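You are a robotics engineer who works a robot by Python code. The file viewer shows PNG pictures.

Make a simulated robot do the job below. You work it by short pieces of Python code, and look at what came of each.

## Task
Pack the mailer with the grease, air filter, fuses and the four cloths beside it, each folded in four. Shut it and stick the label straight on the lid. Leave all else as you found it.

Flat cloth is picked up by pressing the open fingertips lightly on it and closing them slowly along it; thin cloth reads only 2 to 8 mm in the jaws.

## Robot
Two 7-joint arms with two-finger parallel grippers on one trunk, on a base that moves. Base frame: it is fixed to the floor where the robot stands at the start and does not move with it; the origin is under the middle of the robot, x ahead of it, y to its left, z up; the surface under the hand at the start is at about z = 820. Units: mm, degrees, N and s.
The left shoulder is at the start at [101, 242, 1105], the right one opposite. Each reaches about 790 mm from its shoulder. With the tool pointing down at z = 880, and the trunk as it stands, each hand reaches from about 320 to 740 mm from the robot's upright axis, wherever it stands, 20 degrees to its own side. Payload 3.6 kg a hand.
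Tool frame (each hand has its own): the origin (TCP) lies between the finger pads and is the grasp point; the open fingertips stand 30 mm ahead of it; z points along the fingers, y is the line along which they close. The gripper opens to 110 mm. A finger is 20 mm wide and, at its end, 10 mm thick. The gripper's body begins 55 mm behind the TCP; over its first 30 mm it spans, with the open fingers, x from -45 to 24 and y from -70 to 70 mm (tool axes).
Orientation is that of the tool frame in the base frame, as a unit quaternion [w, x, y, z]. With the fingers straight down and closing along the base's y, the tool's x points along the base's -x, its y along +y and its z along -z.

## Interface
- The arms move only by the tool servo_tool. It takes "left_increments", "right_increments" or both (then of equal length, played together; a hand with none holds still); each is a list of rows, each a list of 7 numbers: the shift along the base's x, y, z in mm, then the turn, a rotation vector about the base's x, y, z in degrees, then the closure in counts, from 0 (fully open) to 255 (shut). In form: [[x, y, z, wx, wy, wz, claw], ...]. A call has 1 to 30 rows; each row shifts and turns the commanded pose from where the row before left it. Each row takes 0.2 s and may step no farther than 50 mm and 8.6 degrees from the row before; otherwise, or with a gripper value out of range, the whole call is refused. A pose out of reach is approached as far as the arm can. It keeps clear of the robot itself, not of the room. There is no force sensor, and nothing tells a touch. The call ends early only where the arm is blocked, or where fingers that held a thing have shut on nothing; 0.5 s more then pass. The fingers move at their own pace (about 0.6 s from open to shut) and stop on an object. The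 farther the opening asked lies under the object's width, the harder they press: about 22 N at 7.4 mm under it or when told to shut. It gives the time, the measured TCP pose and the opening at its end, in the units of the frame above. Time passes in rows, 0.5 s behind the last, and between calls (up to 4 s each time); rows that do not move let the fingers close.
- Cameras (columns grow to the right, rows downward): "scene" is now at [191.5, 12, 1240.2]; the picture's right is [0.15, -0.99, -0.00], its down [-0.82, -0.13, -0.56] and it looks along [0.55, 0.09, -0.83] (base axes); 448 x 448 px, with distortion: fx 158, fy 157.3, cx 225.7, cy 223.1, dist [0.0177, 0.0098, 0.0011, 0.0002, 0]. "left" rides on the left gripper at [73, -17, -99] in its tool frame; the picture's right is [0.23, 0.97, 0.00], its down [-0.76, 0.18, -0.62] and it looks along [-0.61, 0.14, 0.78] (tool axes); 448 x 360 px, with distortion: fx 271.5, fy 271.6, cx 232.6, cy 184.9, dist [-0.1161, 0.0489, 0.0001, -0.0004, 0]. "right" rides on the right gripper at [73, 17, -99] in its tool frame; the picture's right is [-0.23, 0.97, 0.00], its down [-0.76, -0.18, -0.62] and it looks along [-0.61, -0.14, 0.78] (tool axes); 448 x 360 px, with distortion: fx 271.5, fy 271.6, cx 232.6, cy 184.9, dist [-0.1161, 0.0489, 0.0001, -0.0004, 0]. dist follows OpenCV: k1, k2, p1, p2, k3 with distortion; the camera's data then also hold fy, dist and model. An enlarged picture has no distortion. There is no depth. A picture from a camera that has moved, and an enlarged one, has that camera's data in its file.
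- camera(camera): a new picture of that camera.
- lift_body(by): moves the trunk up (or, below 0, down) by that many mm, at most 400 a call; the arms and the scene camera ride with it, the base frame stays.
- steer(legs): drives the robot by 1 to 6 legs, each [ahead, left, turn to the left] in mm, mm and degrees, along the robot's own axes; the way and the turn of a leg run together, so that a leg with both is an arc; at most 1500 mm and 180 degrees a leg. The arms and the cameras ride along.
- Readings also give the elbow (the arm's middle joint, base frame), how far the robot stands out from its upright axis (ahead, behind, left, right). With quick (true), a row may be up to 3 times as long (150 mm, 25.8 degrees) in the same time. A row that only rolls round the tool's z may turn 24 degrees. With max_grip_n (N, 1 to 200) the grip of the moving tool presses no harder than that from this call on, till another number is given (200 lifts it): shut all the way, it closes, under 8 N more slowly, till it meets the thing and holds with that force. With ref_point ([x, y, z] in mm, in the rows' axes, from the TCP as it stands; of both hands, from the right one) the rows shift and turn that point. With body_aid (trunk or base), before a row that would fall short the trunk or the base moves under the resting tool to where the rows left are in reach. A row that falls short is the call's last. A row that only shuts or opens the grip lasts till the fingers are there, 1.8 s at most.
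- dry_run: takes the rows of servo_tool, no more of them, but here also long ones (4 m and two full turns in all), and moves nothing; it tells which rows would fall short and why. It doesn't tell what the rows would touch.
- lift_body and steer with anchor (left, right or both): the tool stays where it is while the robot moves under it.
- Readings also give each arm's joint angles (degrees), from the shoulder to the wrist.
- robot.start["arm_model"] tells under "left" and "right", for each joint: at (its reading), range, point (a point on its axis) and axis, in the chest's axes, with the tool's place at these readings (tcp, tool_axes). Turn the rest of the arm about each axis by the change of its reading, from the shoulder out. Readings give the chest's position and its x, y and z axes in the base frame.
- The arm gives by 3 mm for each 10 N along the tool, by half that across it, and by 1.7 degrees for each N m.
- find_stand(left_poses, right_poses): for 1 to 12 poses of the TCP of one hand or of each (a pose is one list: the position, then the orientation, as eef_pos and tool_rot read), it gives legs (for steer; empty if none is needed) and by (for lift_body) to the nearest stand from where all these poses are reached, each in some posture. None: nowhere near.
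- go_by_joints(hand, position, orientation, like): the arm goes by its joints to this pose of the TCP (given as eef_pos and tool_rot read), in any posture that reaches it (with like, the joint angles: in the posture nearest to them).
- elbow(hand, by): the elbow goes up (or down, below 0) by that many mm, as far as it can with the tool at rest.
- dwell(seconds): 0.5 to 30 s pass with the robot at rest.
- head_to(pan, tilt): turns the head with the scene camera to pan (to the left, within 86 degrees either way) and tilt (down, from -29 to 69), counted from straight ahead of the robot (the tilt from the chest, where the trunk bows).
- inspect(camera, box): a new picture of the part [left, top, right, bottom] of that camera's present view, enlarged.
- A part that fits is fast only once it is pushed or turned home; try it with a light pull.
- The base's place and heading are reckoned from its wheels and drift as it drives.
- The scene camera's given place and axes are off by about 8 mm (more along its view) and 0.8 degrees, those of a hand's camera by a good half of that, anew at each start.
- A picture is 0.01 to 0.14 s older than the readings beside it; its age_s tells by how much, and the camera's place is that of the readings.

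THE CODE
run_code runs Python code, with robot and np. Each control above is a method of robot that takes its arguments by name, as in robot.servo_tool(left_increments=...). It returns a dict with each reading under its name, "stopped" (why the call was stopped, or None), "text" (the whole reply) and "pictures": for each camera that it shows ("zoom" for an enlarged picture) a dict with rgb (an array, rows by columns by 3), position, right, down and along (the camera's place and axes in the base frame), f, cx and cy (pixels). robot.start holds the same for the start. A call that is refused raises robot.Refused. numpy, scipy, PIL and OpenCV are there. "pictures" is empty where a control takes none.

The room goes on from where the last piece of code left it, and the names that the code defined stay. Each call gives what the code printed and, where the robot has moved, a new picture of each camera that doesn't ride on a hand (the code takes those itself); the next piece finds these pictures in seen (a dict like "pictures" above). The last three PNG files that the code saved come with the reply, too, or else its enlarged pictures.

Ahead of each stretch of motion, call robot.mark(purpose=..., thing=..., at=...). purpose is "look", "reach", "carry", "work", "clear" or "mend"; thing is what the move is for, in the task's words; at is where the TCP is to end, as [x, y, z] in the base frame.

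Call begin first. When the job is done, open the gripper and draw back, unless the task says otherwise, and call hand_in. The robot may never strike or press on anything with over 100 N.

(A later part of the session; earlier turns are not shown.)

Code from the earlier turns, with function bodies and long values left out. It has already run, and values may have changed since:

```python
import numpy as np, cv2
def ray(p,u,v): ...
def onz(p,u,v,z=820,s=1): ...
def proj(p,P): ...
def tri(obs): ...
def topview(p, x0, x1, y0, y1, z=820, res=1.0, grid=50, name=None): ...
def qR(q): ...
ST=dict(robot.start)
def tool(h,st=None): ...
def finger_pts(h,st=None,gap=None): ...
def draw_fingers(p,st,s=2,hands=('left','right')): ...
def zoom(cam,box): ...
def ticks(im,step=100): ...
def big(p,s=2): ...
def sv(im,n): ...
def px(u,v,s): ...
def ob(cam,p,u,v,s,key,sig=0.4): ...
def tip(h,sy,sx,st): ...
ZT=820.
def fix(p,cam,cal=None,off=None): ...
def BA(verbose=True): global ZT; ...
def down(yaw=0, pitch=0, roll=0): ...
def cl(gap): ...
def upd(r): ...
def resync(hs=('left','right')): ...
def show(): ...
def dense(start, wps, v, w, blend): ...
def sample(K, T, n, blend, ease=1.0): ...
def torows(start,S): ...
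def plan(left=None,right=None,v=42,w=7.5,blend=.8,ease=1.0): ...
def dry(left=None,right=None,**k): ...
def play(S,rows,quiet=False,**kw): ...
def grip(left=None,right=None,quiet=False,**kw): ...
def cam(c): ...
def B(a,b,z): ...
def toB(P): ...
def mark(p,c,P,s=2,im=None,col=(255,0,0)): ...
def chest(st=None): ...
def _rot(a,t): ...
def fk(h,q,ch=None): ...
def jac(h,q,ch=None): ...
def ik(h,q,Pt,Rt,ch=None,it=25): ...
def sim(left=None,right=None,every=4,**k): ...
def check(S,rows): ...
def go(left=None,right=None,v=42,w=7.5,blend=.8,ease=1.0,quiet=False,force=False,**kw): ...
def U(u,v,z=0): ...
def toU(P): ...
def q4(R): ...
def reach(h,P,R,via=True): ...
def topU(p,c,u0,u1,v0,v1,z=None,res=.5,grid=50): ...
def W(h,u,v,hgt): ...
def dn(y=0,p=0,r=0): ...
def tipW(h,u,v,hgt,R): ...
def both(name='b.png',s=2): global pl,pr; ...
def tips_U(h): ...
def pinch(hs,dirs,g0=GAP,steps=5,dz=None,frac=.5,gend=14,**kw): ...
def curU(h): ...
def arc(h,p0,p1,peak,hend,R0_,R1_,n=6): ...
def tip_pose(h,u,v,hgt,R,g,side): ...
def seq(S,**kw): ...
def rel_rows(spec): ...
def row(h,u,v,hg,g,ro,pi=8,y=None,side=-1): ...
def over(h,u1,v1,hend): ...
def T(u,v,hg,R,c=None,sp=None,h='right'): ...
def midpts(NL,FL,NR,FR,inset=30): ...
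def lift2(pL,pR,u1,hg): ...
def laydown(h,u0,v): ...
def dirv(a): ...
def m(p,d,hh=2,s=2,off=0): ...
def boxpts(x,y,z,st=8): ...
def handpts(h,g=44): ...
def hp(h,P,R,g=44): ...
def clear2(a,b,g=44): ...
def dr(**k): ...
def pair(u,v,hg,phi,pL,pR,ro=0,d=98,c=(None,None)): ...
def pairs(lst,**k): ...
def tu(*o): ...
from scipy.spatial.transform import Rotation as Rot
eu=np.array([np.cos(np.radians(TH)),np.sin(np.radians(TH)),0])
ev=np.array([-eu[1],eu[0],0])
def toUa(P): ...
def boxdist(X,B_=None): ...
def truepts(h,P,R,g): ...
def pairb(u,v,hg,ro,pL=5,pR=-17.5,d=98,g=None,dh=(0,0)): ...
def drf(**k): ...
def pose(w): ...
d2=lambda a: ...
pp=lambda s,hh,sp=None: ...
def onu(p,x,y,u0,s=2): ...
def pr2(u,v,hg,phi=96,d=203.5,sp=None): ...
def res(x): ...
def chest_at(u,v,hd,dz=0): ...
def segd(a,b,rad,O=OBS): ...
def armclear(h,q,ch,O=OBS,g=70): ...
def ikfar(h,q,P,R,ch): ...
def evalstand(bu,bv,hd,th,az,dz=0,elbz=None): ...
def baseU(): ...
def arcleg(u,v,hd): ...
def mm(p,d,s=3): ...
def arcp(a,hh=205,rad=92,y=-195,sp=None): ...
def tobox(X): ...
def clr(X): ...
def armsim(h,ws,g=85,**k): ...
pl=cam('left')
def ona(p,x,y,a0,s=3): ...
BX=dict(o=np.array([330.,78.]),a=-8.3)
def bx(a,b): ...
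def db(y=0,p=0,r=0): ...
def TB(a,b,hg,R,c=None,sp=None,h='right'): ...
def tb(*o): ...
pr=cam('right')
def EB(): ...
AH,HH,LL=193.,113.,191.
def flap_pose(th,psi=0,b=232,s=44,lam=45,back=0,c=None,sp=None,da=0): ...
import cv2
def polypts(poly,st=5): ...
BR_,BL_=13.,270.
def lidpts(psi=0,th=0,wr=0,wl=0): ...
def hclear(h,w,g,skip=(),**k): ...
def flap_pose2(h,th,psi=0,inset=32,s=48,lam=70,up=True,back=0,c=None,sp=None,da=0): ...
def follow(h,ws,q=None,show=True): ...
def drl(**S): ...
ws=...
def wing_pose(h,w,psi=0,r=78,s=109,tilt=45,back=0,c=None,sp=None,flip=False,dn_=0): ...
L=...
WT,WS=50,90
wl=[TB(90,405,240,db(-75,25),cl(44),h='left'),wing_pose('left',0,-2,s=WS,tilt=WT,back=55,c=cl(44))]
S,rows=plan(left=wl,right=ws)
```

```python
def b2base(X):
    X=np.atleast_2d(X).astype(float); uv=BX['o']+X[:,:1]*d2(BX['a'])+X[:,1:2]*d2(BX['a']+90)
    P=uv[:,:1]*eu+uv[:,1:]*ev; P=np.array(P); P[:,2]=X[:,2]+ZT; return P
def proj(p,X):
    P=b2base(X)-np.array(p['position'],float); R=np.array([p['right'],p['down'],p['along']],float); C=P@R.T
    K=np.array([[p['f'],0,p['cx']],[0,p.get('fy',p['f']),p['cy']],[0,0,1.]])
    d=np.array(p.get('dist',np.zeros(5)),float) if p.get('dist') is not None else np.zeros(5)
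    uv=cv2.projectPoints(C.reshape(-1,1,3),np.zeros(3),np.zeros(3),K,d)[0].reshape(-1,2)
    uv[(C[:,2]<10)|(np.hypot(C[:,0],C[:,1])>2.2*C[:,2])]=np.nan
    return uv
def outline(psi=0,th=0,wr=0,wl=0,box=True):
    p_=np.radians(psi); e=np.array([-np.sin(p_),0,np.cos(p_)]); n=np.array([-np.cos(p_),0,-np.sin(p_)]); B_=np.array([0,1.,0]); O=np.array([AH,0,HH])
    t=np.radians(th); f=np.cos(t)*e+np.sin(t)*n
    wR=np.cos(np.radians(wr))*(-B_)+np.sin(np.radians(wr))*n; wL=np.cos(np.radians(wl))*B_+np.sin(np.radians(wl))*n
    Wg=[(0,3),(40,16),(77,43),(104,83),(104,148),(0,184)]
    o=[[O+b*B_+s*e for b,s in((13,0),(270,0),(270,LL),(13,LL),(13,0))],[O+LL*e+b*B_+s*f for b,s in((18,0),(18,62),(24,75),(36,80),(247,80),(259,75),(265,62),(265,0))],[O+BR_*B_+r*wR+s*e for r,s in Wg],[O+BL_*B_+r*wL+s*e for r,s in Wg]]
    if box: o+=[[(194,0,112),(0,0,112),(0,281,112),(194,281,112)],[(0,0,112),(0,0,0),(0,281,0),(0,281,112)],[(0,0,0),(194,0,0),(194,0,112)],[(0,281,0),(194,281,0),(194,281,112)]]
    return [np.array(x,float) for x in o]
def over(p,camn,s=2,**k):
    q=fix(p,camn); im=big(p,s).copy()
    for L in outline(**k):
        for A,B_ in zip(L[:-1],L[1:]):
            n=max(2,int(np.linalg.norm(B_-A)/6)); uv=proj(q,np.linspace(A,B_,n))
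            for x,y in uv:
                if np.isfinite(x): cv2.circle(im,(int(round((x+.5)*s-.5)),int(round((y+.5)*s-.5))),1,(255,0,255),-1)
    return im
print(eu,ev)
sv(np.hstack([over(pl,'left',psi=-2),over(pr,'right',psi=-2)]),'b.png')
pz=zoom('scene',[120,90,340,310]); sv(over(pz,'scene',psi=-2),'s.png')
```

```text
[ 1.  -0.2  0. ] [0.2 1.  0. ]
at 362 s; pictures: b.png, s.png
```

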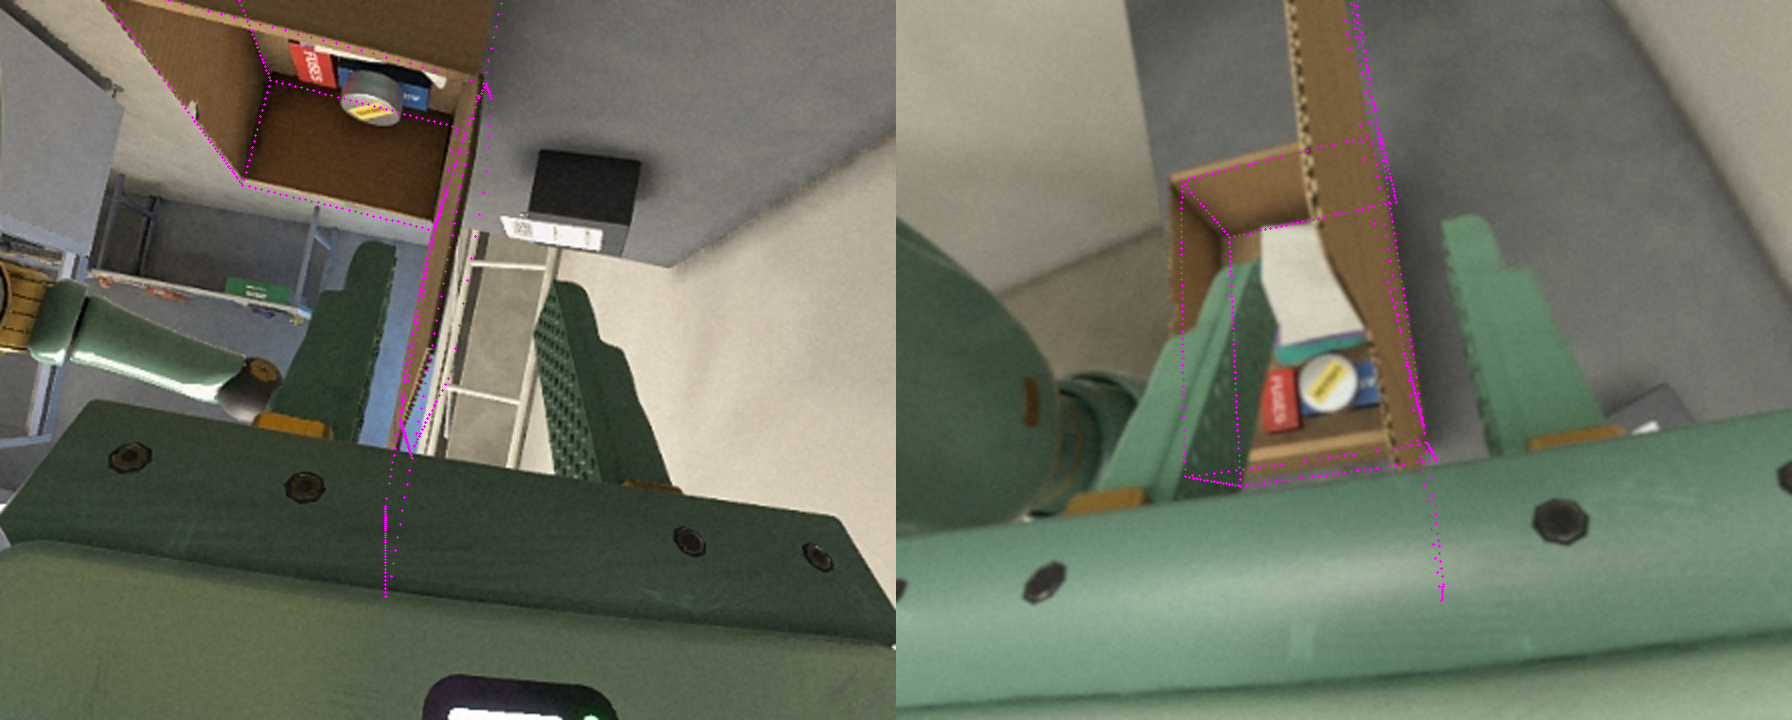

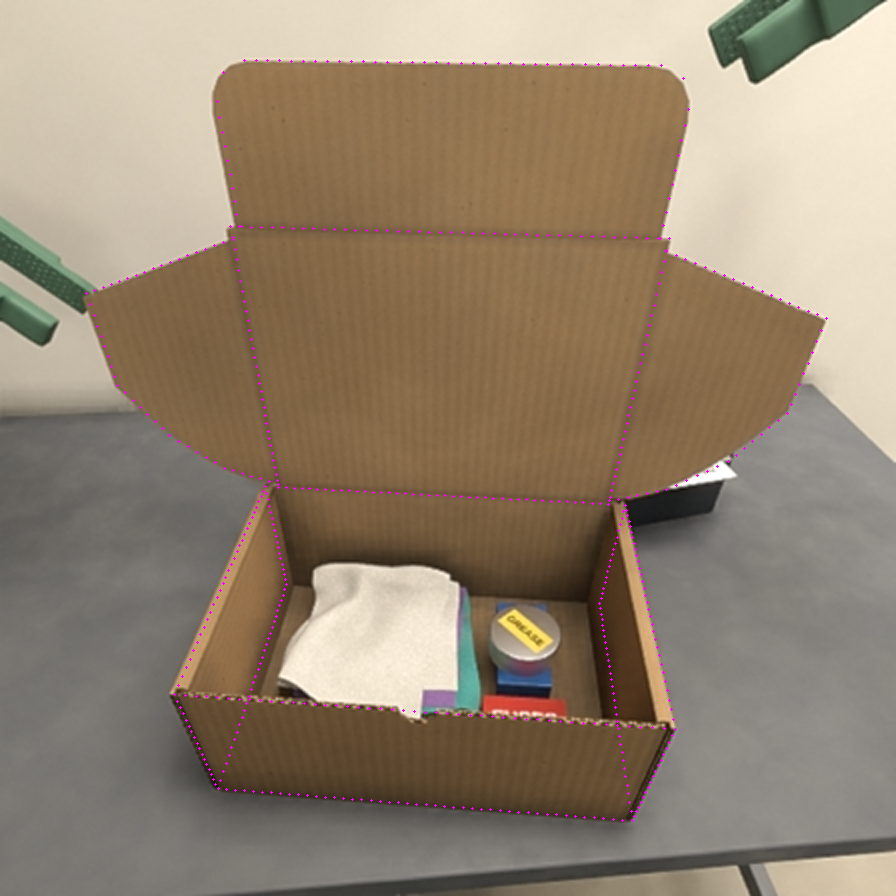

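```python
sv(np.hstack([over(pl,'left',psi=0,th=2),over(pr,'right',psi=0,th=2)]),'b0.png')
robot.mark(purpose='reach',thing='tuck flap and left wing of the mailer lid',at=[float(x) for x in flap_pose2('right',0,lam=55,s=51,da=-3)[0]])
wr_=[flap_pose2('right',0,lam=55,s=51,back=28,da=-2,c=cl(44)),flap_pose2('right',0,lam=55,s=51,da=-3,c=cl(30))]
wl=[wing_pose('left',0,0,s=WS,tilt=WT,back=28,c=cl(44)),wing_pose('left',0,0,s=WS,tilt=WT,c=cl(30))]
r=go(left=wl,right=wr_,v=22)
r=grip(left=[cl(16),cl(8),255],right=[cl(16),cl(8),255])
both()
```

```text
t=363.5 stopped=None
 left: [ 659.9  263.4 1038.3] err [-0.5 -0.6  0. ] rot err [0.2 0.1 0.1] gap 30.3 elbow [473.9, 527.0, 1065.2] q [90.4, 35.9, -49.6, 60.4, 152.1, -118.3, -25.8]
 right: [ 521.7  -54.8 1196.1] err [-0.5  1.4 -0.1] rot err [ 0.   0.3 -0. ] gap 30.0 elbow [241.0, -228.9, 1120.8] q [102.2, 30.8, -44.7, 71.4, -103.7, 110.6, -72.0]
 base [0.8, 253.2, -18.4] chest [79.0, 229.3, 1109.0] out [690.0, 310.0, 480.0, 460.0]
t=364.9 stopped=None
 left: [ 659.6  263.7 1038.2] err [-0.8 -0.3 -0.1] rot err [ 0.1  0.  -0. ] gap 2.2 elbow [473.9, 527.9, 1065.1] q [90.3, 36.0, -49.5, 60.6, 152.1, -118.3, -25.9]
 right: [ 521.4  -55.2 1195.8] err [-0.8  1.  -0.4] rot err [-0.1 -0.1 -0.1] gap 2.2 elbow [239.9, -229.2, 1120.8] q [102.0, 31.1, -44.5, 71.9, -103.7, 110.2, -71.9]
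 base [0.8, 253.2, -18.4] chest [79.0, 229.2, 1108.9] out [690.0, 310.0, 480.0, 460.0]
at 365 s; pictures: scene, b0.png, b.png
```

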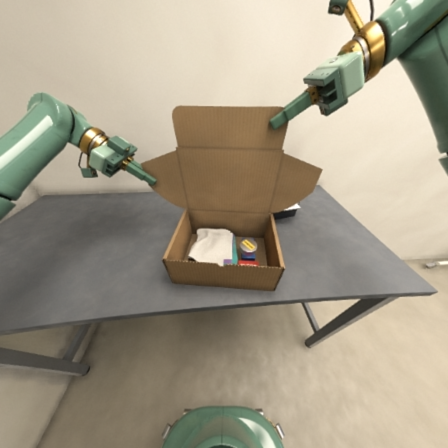

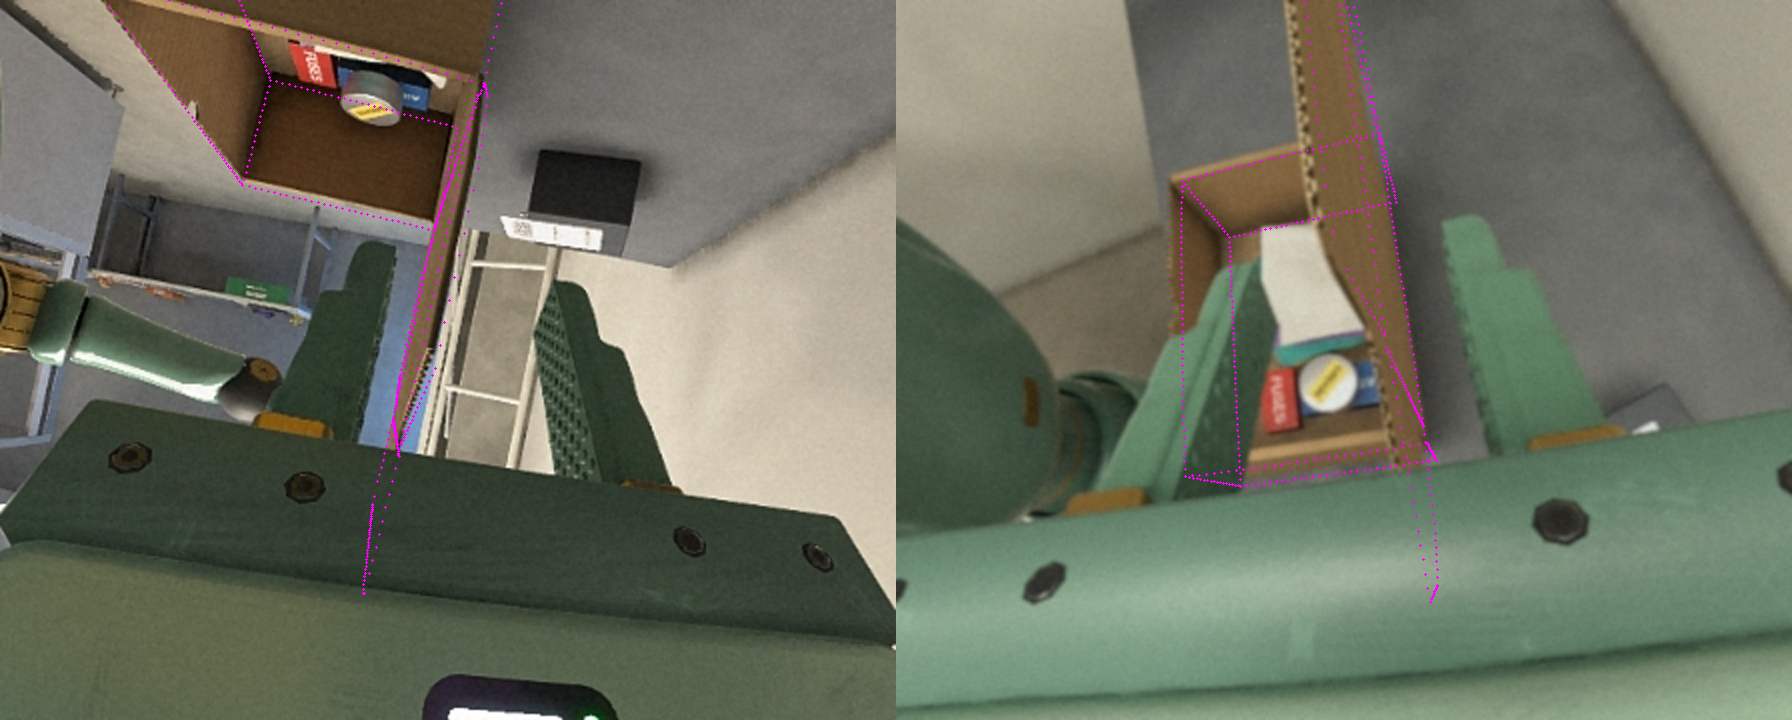

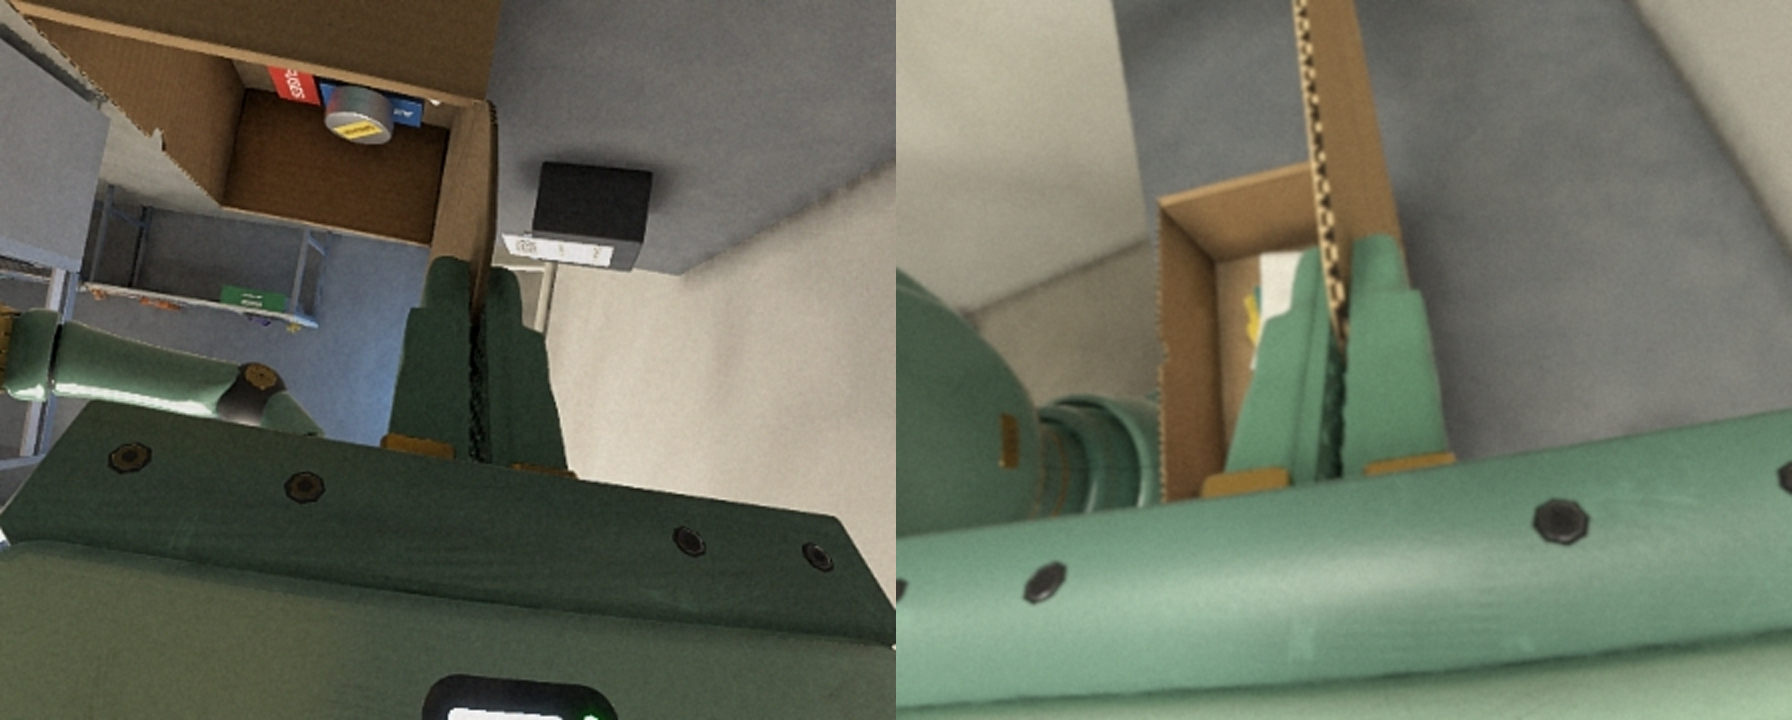

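```python
def FP(th,**k):
    k.setdefault('da',-3); return flap_pose2('right',th,lam=55,s=51,**k)
wr_=[FP(t,c=255) for t in range(5,76,5)]
robot.mark(purpose='work',thing='tuck flap of the mailer: fold it on its crease',at=[float(x) for x in FP(135)[0]])
r=go(right=wr_,w=6.5,blend=.3)
both(); pz=zoom('scene',[120,90,340,310]); sv(over(pz,'scene',psi=.7,th=75),'s.png')
```

```text
t=368.0 stopped=None
 left: [ 659.3  263.8 1038.7] err [-1.1 -0.2  0.4] rot err [-0.1 -0.8 -0.1] gap 2.5 elbow [474.0, 529.0, 1063.3] q [90.0, 36.2, -49.1, 61.4, 151.4, -117.6, -26.6]
 right: [ 460.6  -30.4 1145.2] err [-0.7  0.6 -0.5] rot err [ 0.2  0.1 -0.5] gap 2.4 elbow [132.9, -273.0, 985.9] q [64.5, 46.9, -26.3, 128.0, -126.7, 60.0, -79.5]
 base [0.8, 253.2, -18.4] chest [79.0, 229.4, 1109.0] out [690.0, 310.0, 480.0, 540.0]
at 368 s; pictures: scene, b.png, s.png
```

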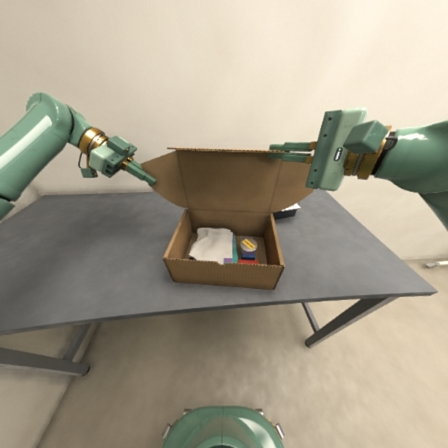

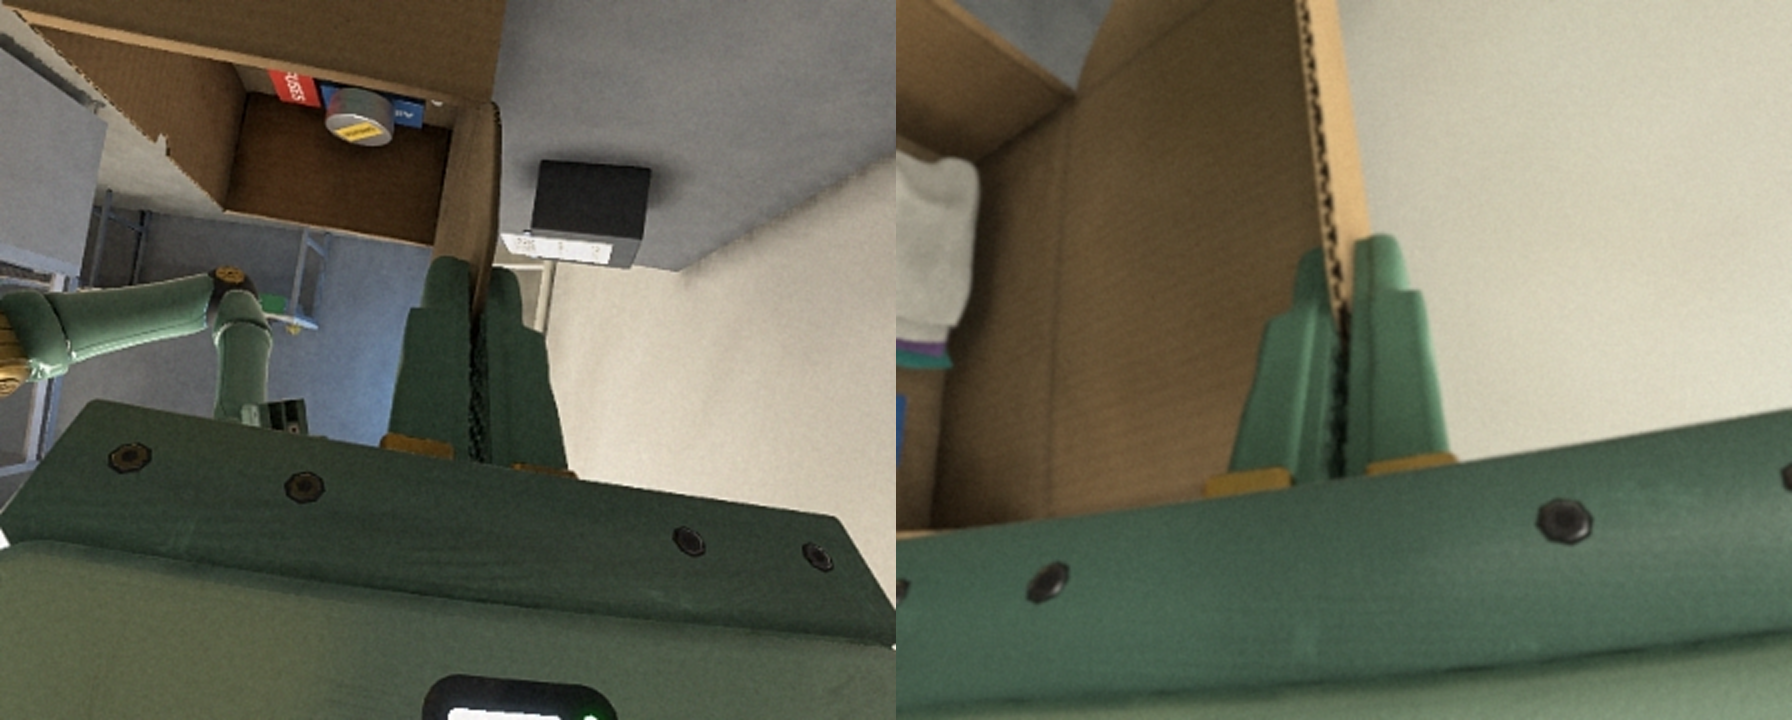

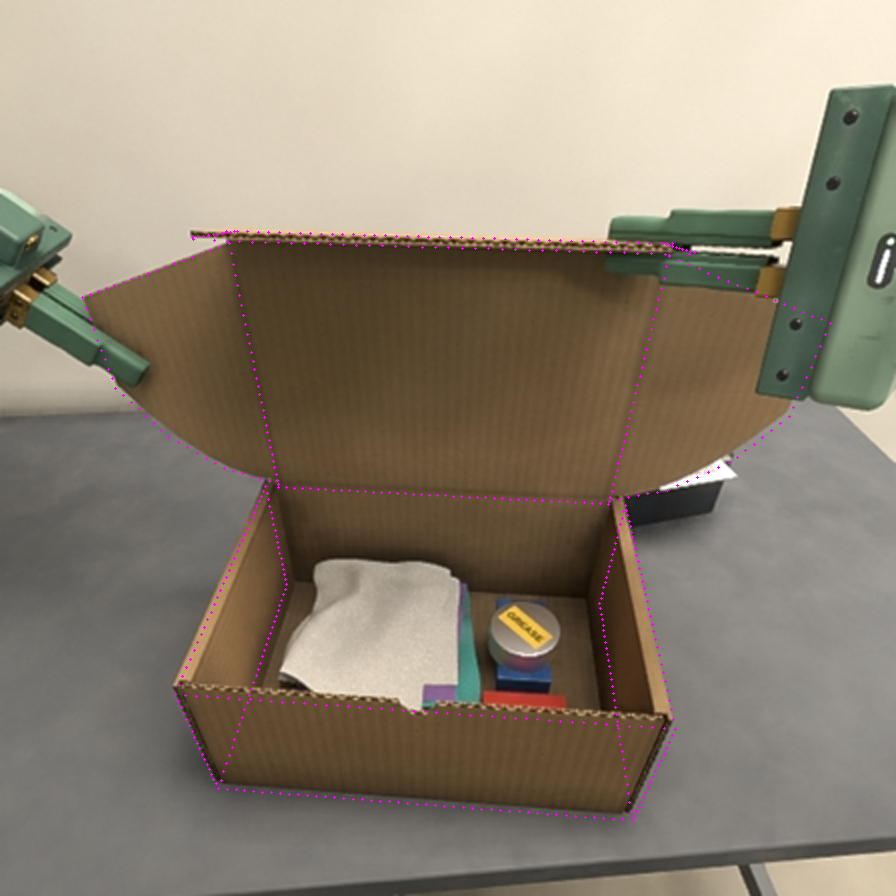

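```python
for t in (105,120,130,135,140,145): print(t,hclear('right',FP(t),3,skip=('flap',),psi=.5,th=t),follow('right',[FP(x) for x in range(80,t+1,5)])[-1])
print(dr(right=[FP(t,c=255) for t in range(80,141,5)]) if 'dr' in globals() else '')
```

```text
105 {'lid': 40, 'wr': 50, 'wl': 221, 'wall': 105} (0, array([  47.,   48.,  -26.,  129., -125.,   27., -102.]), array([ 150., -233.,  119.]))
120 {'lid': 33, 'wr': 43, 'wl': 219, 'wall': 80} (0, array([  55.,   56.,  -45.,  124., -106.,   -2., -118.]), array([ 146., -258.,  157.]))
130 {'lid': 27, 'wr': 26, 'wl': 217, 'wall': 56} (0, array([  67.,   59.,  -64.,  118., -112.,  -21., -109.]), array([ 158., -265.,  187.]))
135 {'lid': 24, 'wr': 18, 'wl': 217, 'wall': 43} (0, array([  68.,   58.,  -66.,  115., -117.,  -27., -107.]), array([ 164., -262.,  187.]))
140 {'lid': 20, 'wr': 10, 'wl': 216, 'wall': 32} (0, array([  69.,   57.,  -68.,  112., -120.,  -33., -105.]), array([ 170., -258.,  185.]))
145 {'lid': 17, 'wr': 2, 'wl': 215, 'wall': 22} (0, array([  69.,   55.,  -70.,  108., -124.,  -38., -103.]), array([ 177., -253.,  183.]))
every row is in reach
at 368 s; pictures: scene
```

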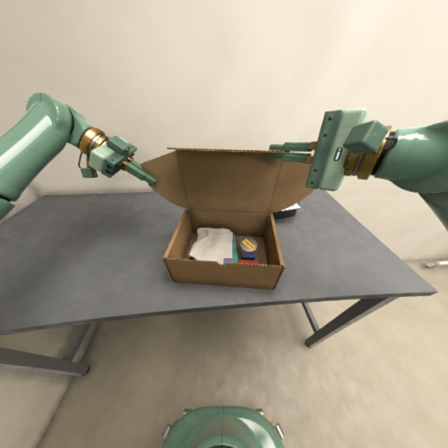

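```python
r=go(right=[FP(t,c=255) for t in list(range(80,136,5))+[139]],w=6.5,blend=.3)
pz=zoom('scene',[120,90,340,310]); sv(over(pz,'scene',psi=.7,th=139),'s0.png')
r=go(right=[FP(133,c=cl(14)),FP(125,c=cl(30)),FP(113,c=cl(44))],w=6.5,blend=.5)
both(); pz=zoom('scene',[120,90,340,310]); sv(over(pz,'scene',psi=.7,th=105),'s.png')
```

```text
t=370.4 stopped=None
 left: [ 659.2  264.3 1038.5] err [-1.2  0.3  0.2] rot err [-0.  -0.8 -0.2] gap 2.5 elbow [473.9, 528.9, 1063.9] q [90.1, 36.2, -49.2, 61.3, 151.4, -117.8, -26.5]
 right: [ 480.2  -38.2 1077.9] err [-0.6  0.9  1.4] rot err [ 0.  -0.  -0.2] gap 2.4 elbow [98.0, -290.9, 999.0] q [66.5, 56.7, -65.1, 113.1, -121.8, -29.9, -104.2]
 base [0.8, 253.2, -18.4] chest [79.2, 229.6, 1108.7] out [690.0, 310.0, 480.0, 560.0]
t=371.9 stopped=None
 left: [ 659.4  263.9 1038.6] err [-1.  -0.1  0.3] rot err [ 0.2 -0.2  0.2] gap 2.2 elbow [474.0, 527.8, 1064.0] q [90.4, 36.2, -49.5, 61.0, 151.8, -118.0, -25.8]
 right: [ 463.   -31.3 1101. ] err [-1.2  0.9 -0.3] rot err [0.1 0.2 0.2] gap 44.7 elbow [84.0, -253.8, 922.9] q [43.5, 46.0, -25.5, 127.0, -115.2, 20.8, -118.8]
 base [0.8, 253.2, -18.4] chest [79.3, 229.4, 1108.3] out [690.0, 310.0, 480.0, 530.0]
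at 372 s; pictures: scene, s0.png, b.png, s.png
```

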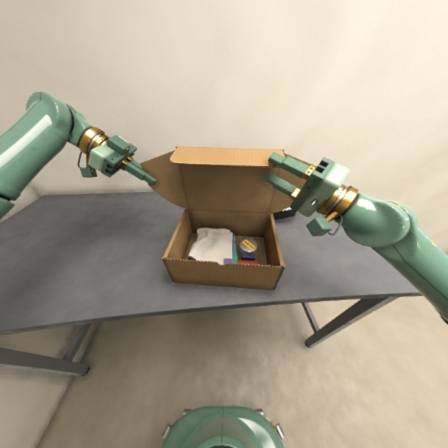

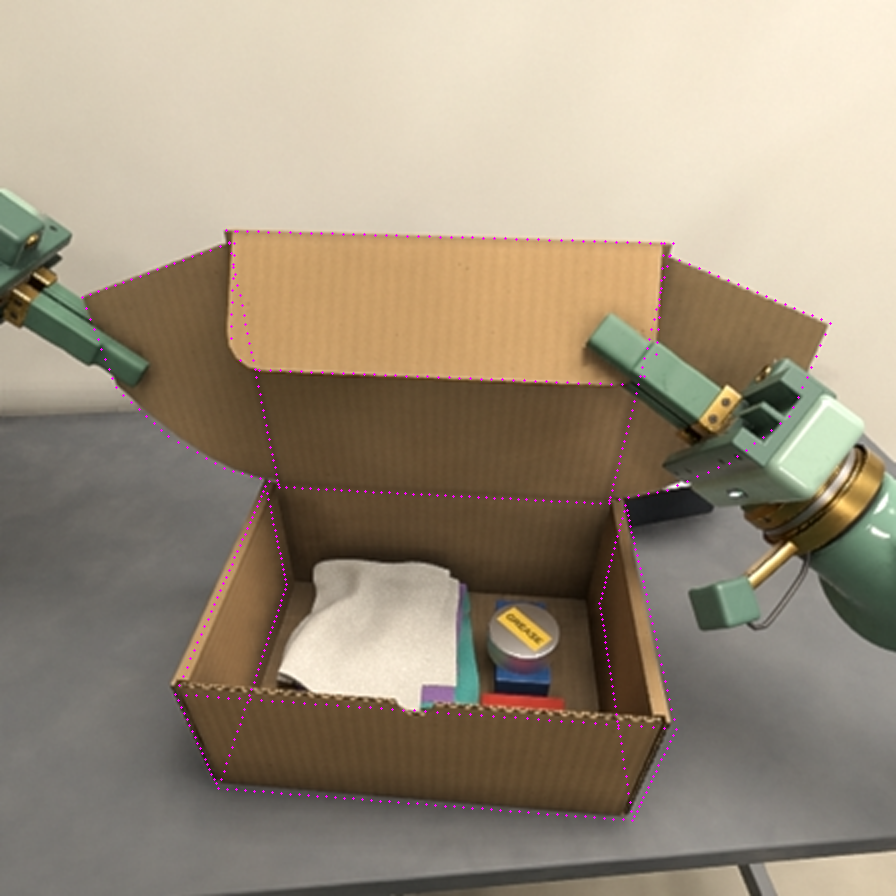

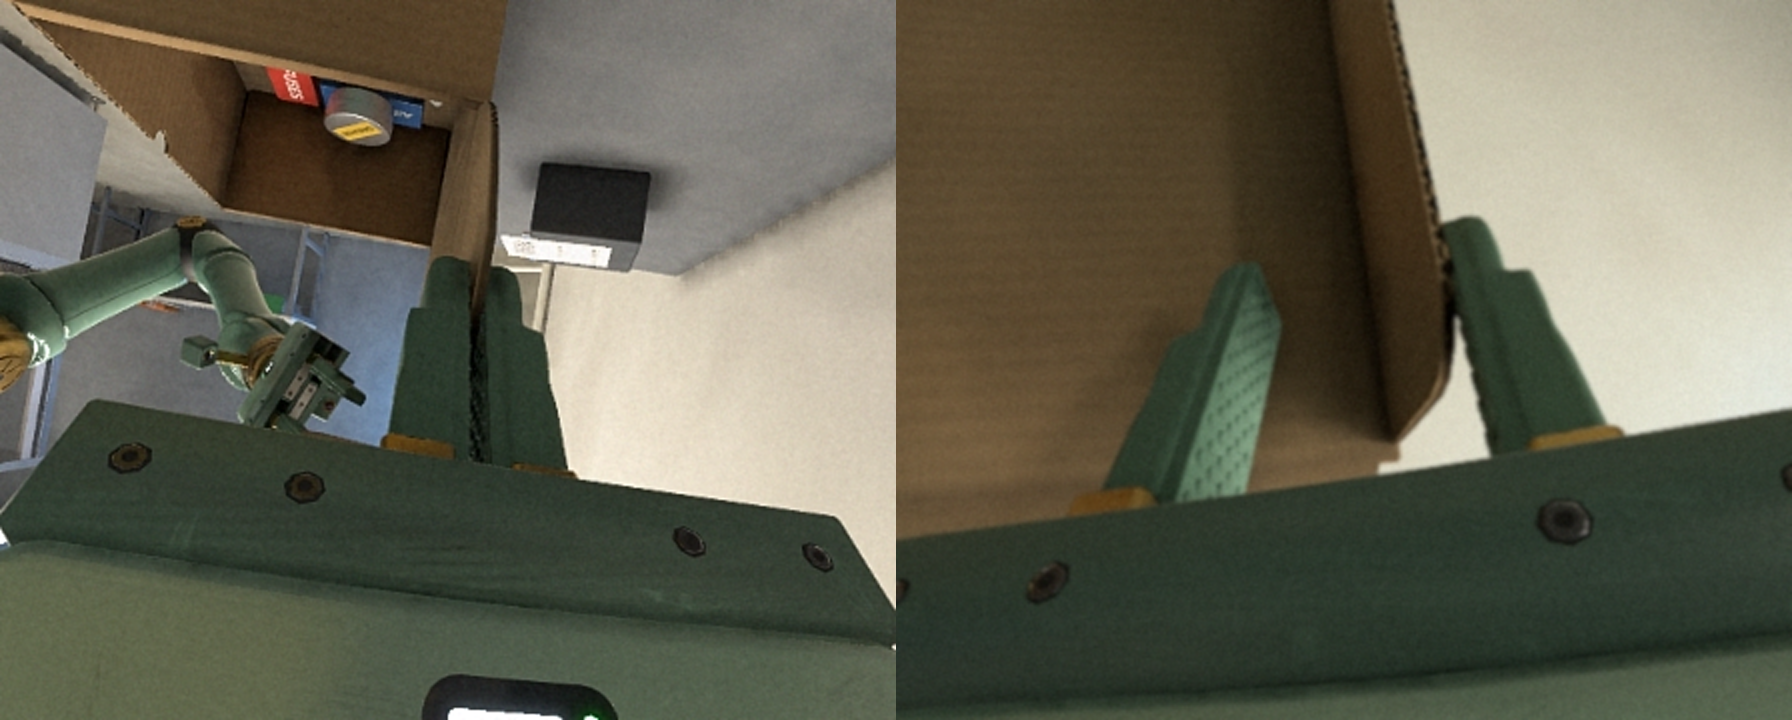

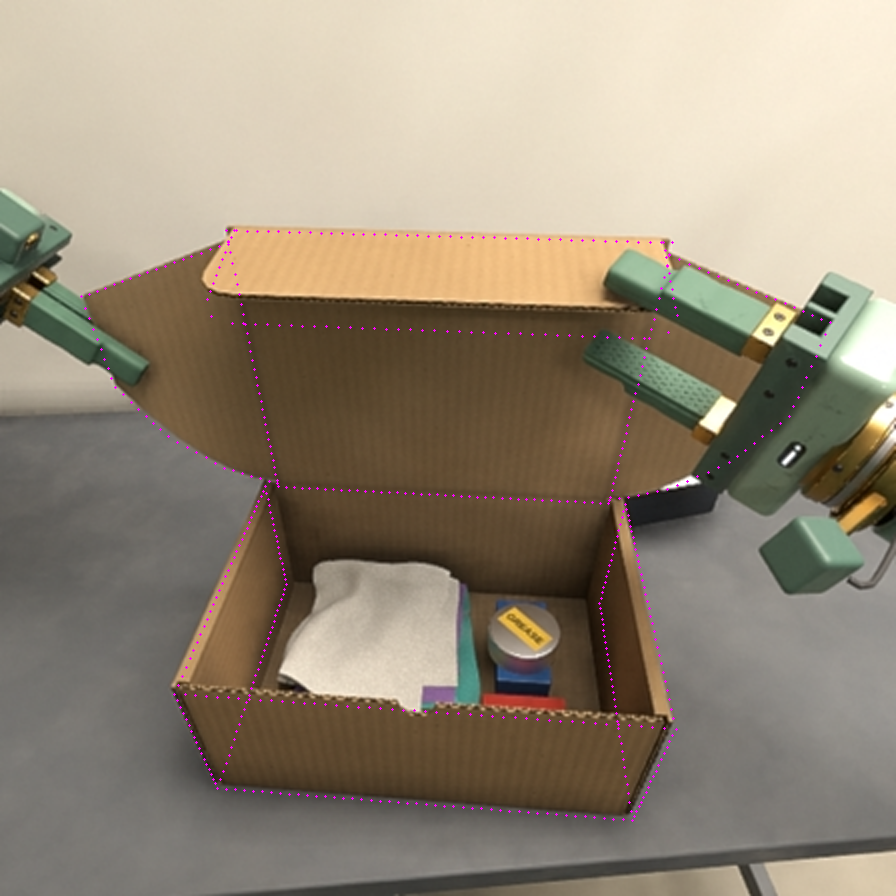

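```python
robot.mark(purpose='clear',thing='tuck flap of the mailer',at=[float(x) for x in FP(100,back=10)[0]])
r=go(right=[FP(100,back=8,c=cl(76))],w=5,blend=.5)
pr=cam('right'); pz=zoom('scene',[120,90,340,310]); sv(np.hstack([over(pz,'scene',psi=0,th=85)[:720],big(pr,2)]),'s.png')
```

```text
t=373.1 stopped=None
 left: [ 659.5  263.8 1038.3] err [-0.9 -0.2  0. ] rot err [ 0.1 -0.2  0.3] gap 2.2 elbow [474.1, 529.0, 1064.1] q [90.3, 36.2, -49.4, 61.1, 151.8, -118.0, -25.8]
 right: [ 453.   -33.6 1115.6] err [-0.4  1.2  0.2] rot err [0.2 0.  0.1] gap 76.0 elbow [92.1, -253.0, 924.9] q [45.2, 44.7, -19.6, 131.1, -125.9, 38.1, -102.4]
 base [0.8, 253.2, -18.4] chest [79.5, 229.3, 1108.3] out [690.0, 310.0, 480.0, 530.0]
at 373 s; pictures: scene, s.png
```

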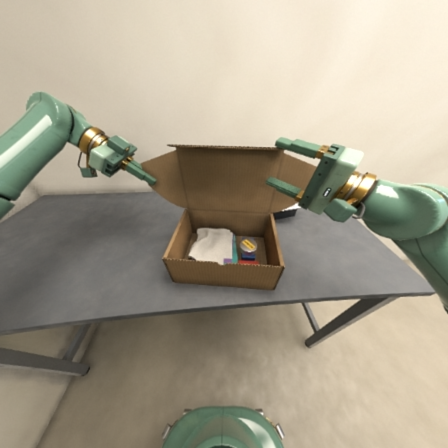

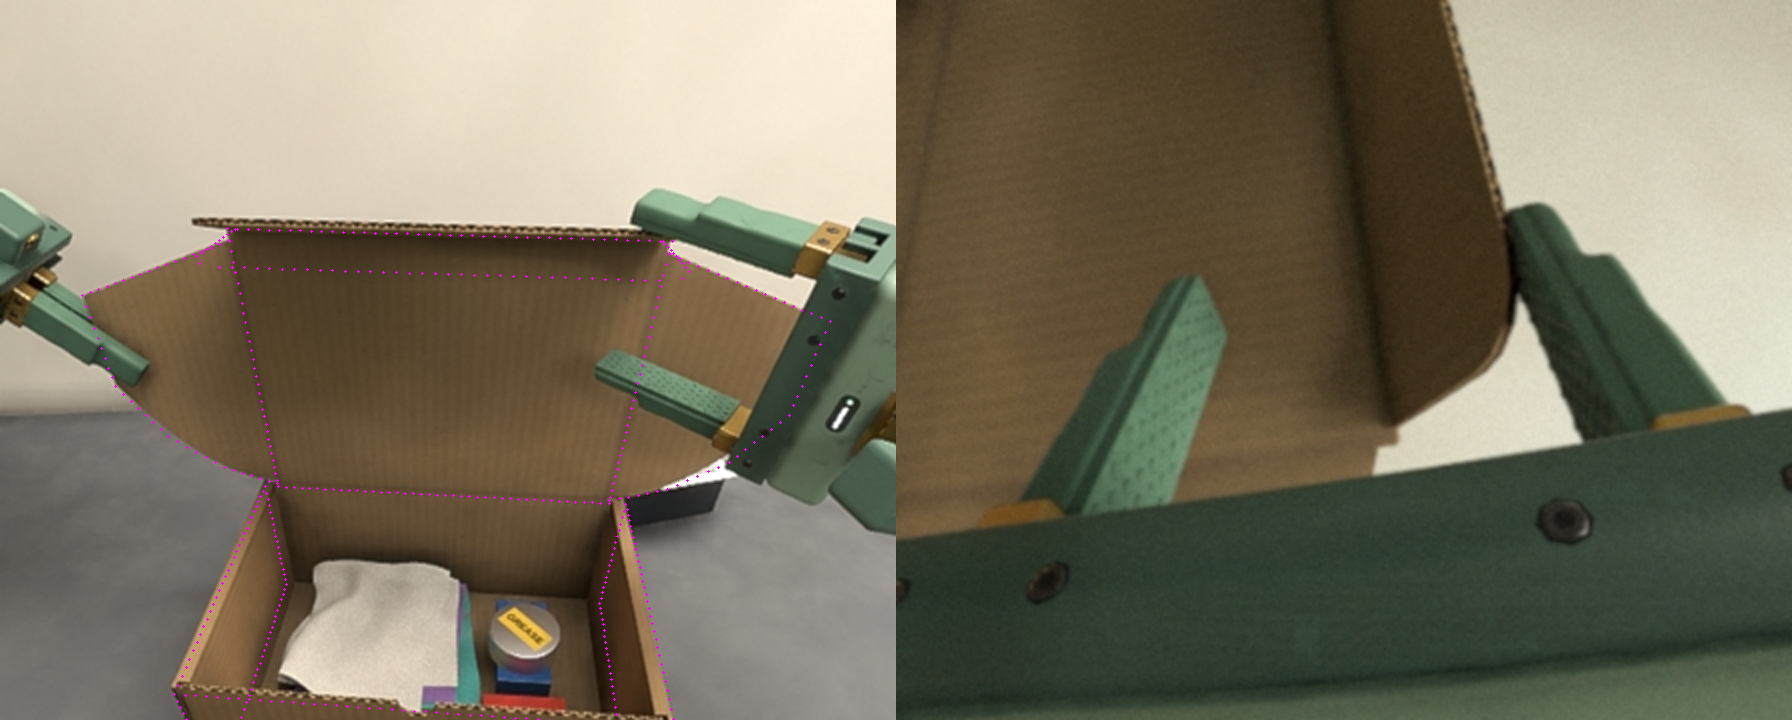

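```python
BX0=dict(BX); 
wr_=[FP(88,back=45,c=cl(70)),TB(85,-85,290,FP(50)[1],cl(55)),TB(140,-128,255,FP(18)[1],cl(44)),wing_pose('right',0,0,s=WS,tilt=WT,back=58,c=cl(44))]
S,rows=plan(right=wr_)
for w in S['right']:
    print(tobox(toUa(w[0]))[0].round(0),hclear('right',w,60,th=70))
for x in follow('right',S['right'][::2]+[S['right'][-1]]): print(x)
```

```text
[112.  10. 300.] {'lid': 48, 'flap': 0, 'wr': 52, 'wl': 236, 'wall': 120}
[100.  -8. 308.] {'lid': 66, 'flap': 7, 'wr': 66, 'wl': 259, 'wall': 139}
[ 91. -27. 311.] {'lid': 79, 'flap': 25, 'wr': 78, 'wl': 281, 'wall': 149}
[ 87. -46. 310.] {'lid': 85, 'flap': 42, 'wr': 83, 'wl': 299, 'wall': 150}
[ 82. -65. 309.] {'lid': 95, 'flap': 57, 'wr': 86, 'wl': 317, 'wall': 152}
[ 77. -84. 308.] {'lid': 107, 'flap': 74, 'wr': 88, 'wl': 335, 'wall': 156}
[  74. -103.  306.] {'lid': 120, 'flap': 91, 'wr': 89, 'wl': 352, 'wall': 163}
[  79. -117.  302.] {'lid': 125, 'flap': 103, 'wr': 80, 'wl': 363, 'wall': 168}
[  93. -127.  296.] {'lid': 124, 'flap': 113, 'wr': 64, 'wl': 369, 'wall': 170}
[ 107. -137.  289.] {'lid': 125, 'flap': 124, 'wr': 49, 'wl': 377, 'wall': 173}
[ 122. -147.  282.] {'lid': 130, 'flap': 135, 'wr': 42, 'wl': 385, 'wall': 177}
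[ 139. -151.  276.] {'lid': 131, 'flap': 140, 'wr': 32, 'wl': 388, 'wall': 178}
[ 161. -145.  271.] {'lid': 126, 'flap': 137, 'wr': 22, 'wl': 383, 'wall': 174}
[ 184. -137.  266.] {'lid': 120, 'flap': 136, 'wr': 26, 'wl': 376, 'wall': 169}
[ 192. -135.  265.] {'lid': 119, 'flap': 136, 'wr': 32, 'wl': 374, 'wall': 167}
(0, array([  45.,   46.,  -18.,  132., -125.,   40., -100.]), array([ 149., -229.,  111.]))
(0, array([  45.,   55.,  -10.,  135., -116.,   51.,  -91.]), array([ 127., -260.,  144.]))
(0, array([  43.,   62.,   -3.,  132., -102.,   59.,  -90.]), array([ 102., -281.,  171.]))
(0, array([ 41.,  68.,   3., 127., -91.,  69., -91.]), array([  82., -295.,  196.]))
(0, array([ 52.,  69.,  -8., 116., -87.,  80., -92.]), array([  95., -297.,  214.]))
(0, array([ 65.,  66., -22., 102., -90.,  95., -94.]), array([ 129., -289.,  222.]))
(0, array([ 80.,  57., -36.,  86., -98., 110., -95.]), array([ 182., -266.,  236.]))
(0, array([  90.,   50.,  -45.,   72., -104.,  119.,  -97.]), array([ 222., -241.,  255.]))
(0, array([  90.,   50.,  -45.,   72., -104.,  119.,  -97.]), array([ 222., -241.,  255.]))
at 373 s; pictures: none, as the robot has not moved
```

```python
robot.mark(purpose='reach',thing='right wing of the mailer lid',at=[float(x) for x in wing_pose('right',0,0,s=WS,tilt=WT)[0]])
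r=go(right=wr_)
pr=cam('right'); pz=zoom('scene',[120,90,340,310]); sv(np.hstack([over(pz,'scene',psi=0,th=60)[:720],over(pr,'right',psi=0,th=60)]),'s.png')
```

```text
t=376.6 stopped=None
 left: [ 659.7  263.9 1038.2] err [-0.7 -0.1 -0.1] rot err [ 0.2 -0.2  0.2] gap 2.2 elbow [474.0, 528.0, 1065.1] q [90.2, 36.1, -49.4, 60.9, 151.7, -118.0, -26.0]
 right: [ 464.3 -202.4 1083.4] err [-0.3  0.8 -0.2] rot err [-0.1  0.1  0.1] gap 43.5 elbow [155.0, -287.0, 1073.9] q [89.5, 49.8, -44.8, 72.4, -104.4, 119.2, -97.2]
 base [0.8, 253.2, -18.4] chest [79.1, 229.3, 1109.4] out [690.0, 310.0, 480.0, 540.0]
at 377 s; pictures: scene, s.png
```

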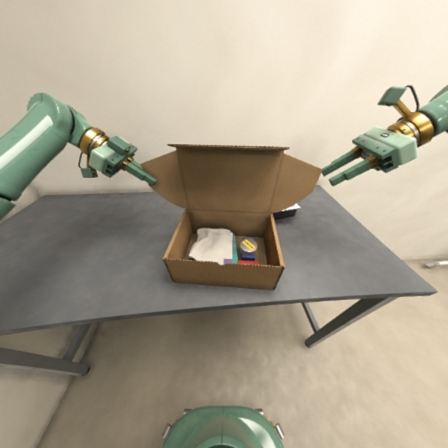

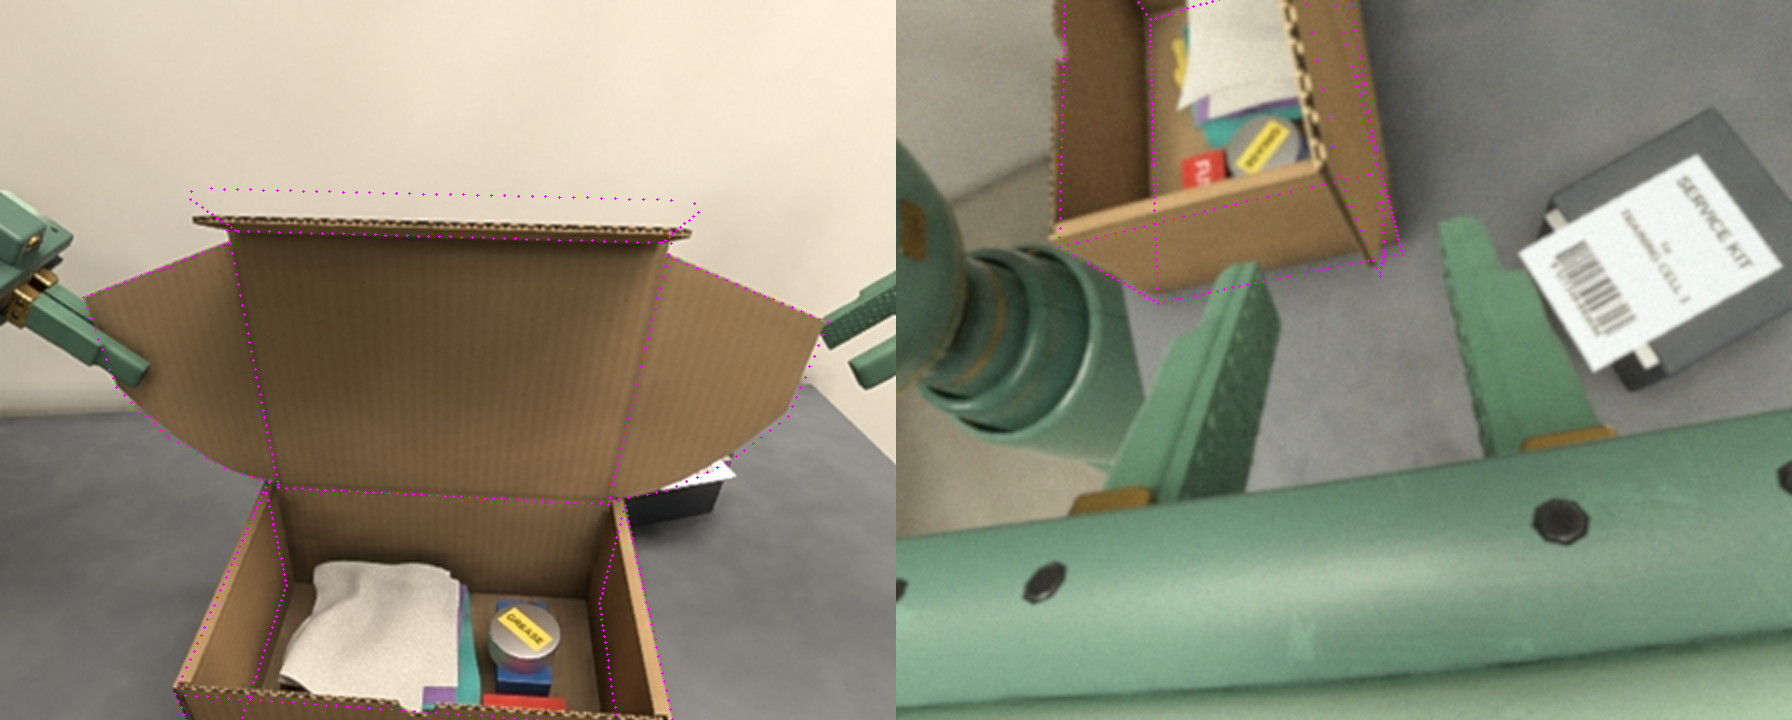

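```python
LAB_r=pr; LAB_l=pl; zLAB=zoom('right',[296,40,448,200]); sv(zLAB['rgb'],'lab.png')
def wpath(h,tilt,s,r=78,psiA=40,wA=98,piv=0):
    L=[wing_pose(h,a,0,s=s,tilt=tilt,r=r) for a in np.linspace(0,wA,8)]
    L+=[wing_pose(h,wA,p,s=s,tilt=tilt-piv*p/psiA,r=r) for p in np.linspace(0,psiA,5)[1:]]
    return L
for h,tilt,s,piv in (('left',50,90,0),('left',50,90,20),('right',50,90,0),('right',35,112,0)):
    L=wpath(h,tilt,s,piv=piv); F=follow(h,L)
    print(h,tilt,s,piv,[f[0] for f in F])
    for k in (7,8,9,10,11): print('   ',F[k][1],F[k][2],hclear(h,L[k],3,skip=('wl','wr'),psi=(k-7)*10,th=70))
```

```text
left 50 90 0 [0, 0, 0, 0, 0, 0, 0, 0, 0, 0, 0, 0]
    [ 103.   32.  -78.  129.   95. -132.  139.] [345. 603. 292.] {'lid': 69, 'flap': 51, 'wall': 83}
    [  99.   33.  -84.  138.   83. -138.  149.] [344. 605. 272.] {'lid': 69, 'flap': 51, 'wall': 67}
    [  94.   32.  -93.  142.   69. -145.  157.] [342. 603. 242.] {'lid': 69, 'flap': 51, 'wall': 48}
    [  89.   31. -103.  142.   51. -150.  163.] [337. 600. 212.] {'lid': 69, 'flap': 51, 'wall': 29}
    [  85.   30. -113.  137.   35. -153.  170.] [332. 594. 190.] {'lid': 69, 'flap': 51, 'wall': 3}
left 50 90 20 [0, 0, 0, 0, 0, 0, 0, 0, 0, 0, 0, 0]
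    [ 103.   32.  -78.  129.   95. -132.  139.] [345. 603. 292.] {'lid': 69, 'flap': 51, 'wall': 83}
    [ 101.   33.  -82.  136.   88. -135.  146.] [343. 607. 279.] {'lid': 68, 'flap': 43, 'wall': 67}
    [  97.   33.  -86.  140.   80. -138.  151.] [341. 609. 260.] {'lid': 68, 'flap': 35, 'wall': 50}
    [  93.   34.  -92.  143.   69. -141.  155.] [338. 610. 236.] {'lid': 67, 'flap': 26, 'wall': 30}
    [  89.   34.  -98.  143.   56. -140.  157.] [332. 612. 215.] {'lid': 67, 'flap': 16, 'wall': 9}
right 50 90 0 [0, 0, 0, 0, 0, 0, 0, 0, 0, 0, 41, 60]
    [ 128.   31. -100.  132. -159.  119.   71.] [ 271. -155.  399.] {'lid': 69, 'flap': 37, 'wall': 83}
    [ 144.   20. -122.  139. -159.  107.  101.] [ 255. -100.  471.] {'lid': 69, 'flap': 37, 'wall': 67}
    [ 157.   -6. -140.  143. -159.   97.  137.] [225.  36. 522.] {'lid': 69, 'flap': 37, 'wall': 48}
    [ 155.   -6. -140.  143. -159.  100.  137.] [234.  35. 515.] {'lid': 69, 'flap': 37, 'wall': 19}
    [ 149.  -15. -139.  139. -159.  114.  139.] [252.  83. 483.] {'lid': 69, 'flap': 37, 'wall': 3}
right 35 112 0 [0, 0, 0, 0, 0, 0, 0, 0, 0, 0, 20, 22]
    [ 112.   32.  -75.  121. -162.  139.   41.] [ 287. -160.  339.] {'lid': 67, 'flap': 32, 'wall': 107}
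    [ 119.   33.  -87.  132. -162.  130.   60.] [ 277. -164.  366.] {'lid': 67, 'flap': 32, 'wall': 90}
    [ 134.   28. -108.  141. -162.  119.   86.] [ 266. -138.  426.] {'lid': 67, 'flap': 32, 'wall': 71}
    [ 144.    9. -126.  141. -162.  114.  112.] [266. -43. 478.] {'lid': 67, 'flap': 32, 'wall': 49}
    [ 149.  -17. -140.  141. -162.  113.  142.] [250.  93. 480.] {'lid': 67, 'flap': 32, 'wall': 26}
at 377 s; pictures: lab.png
```

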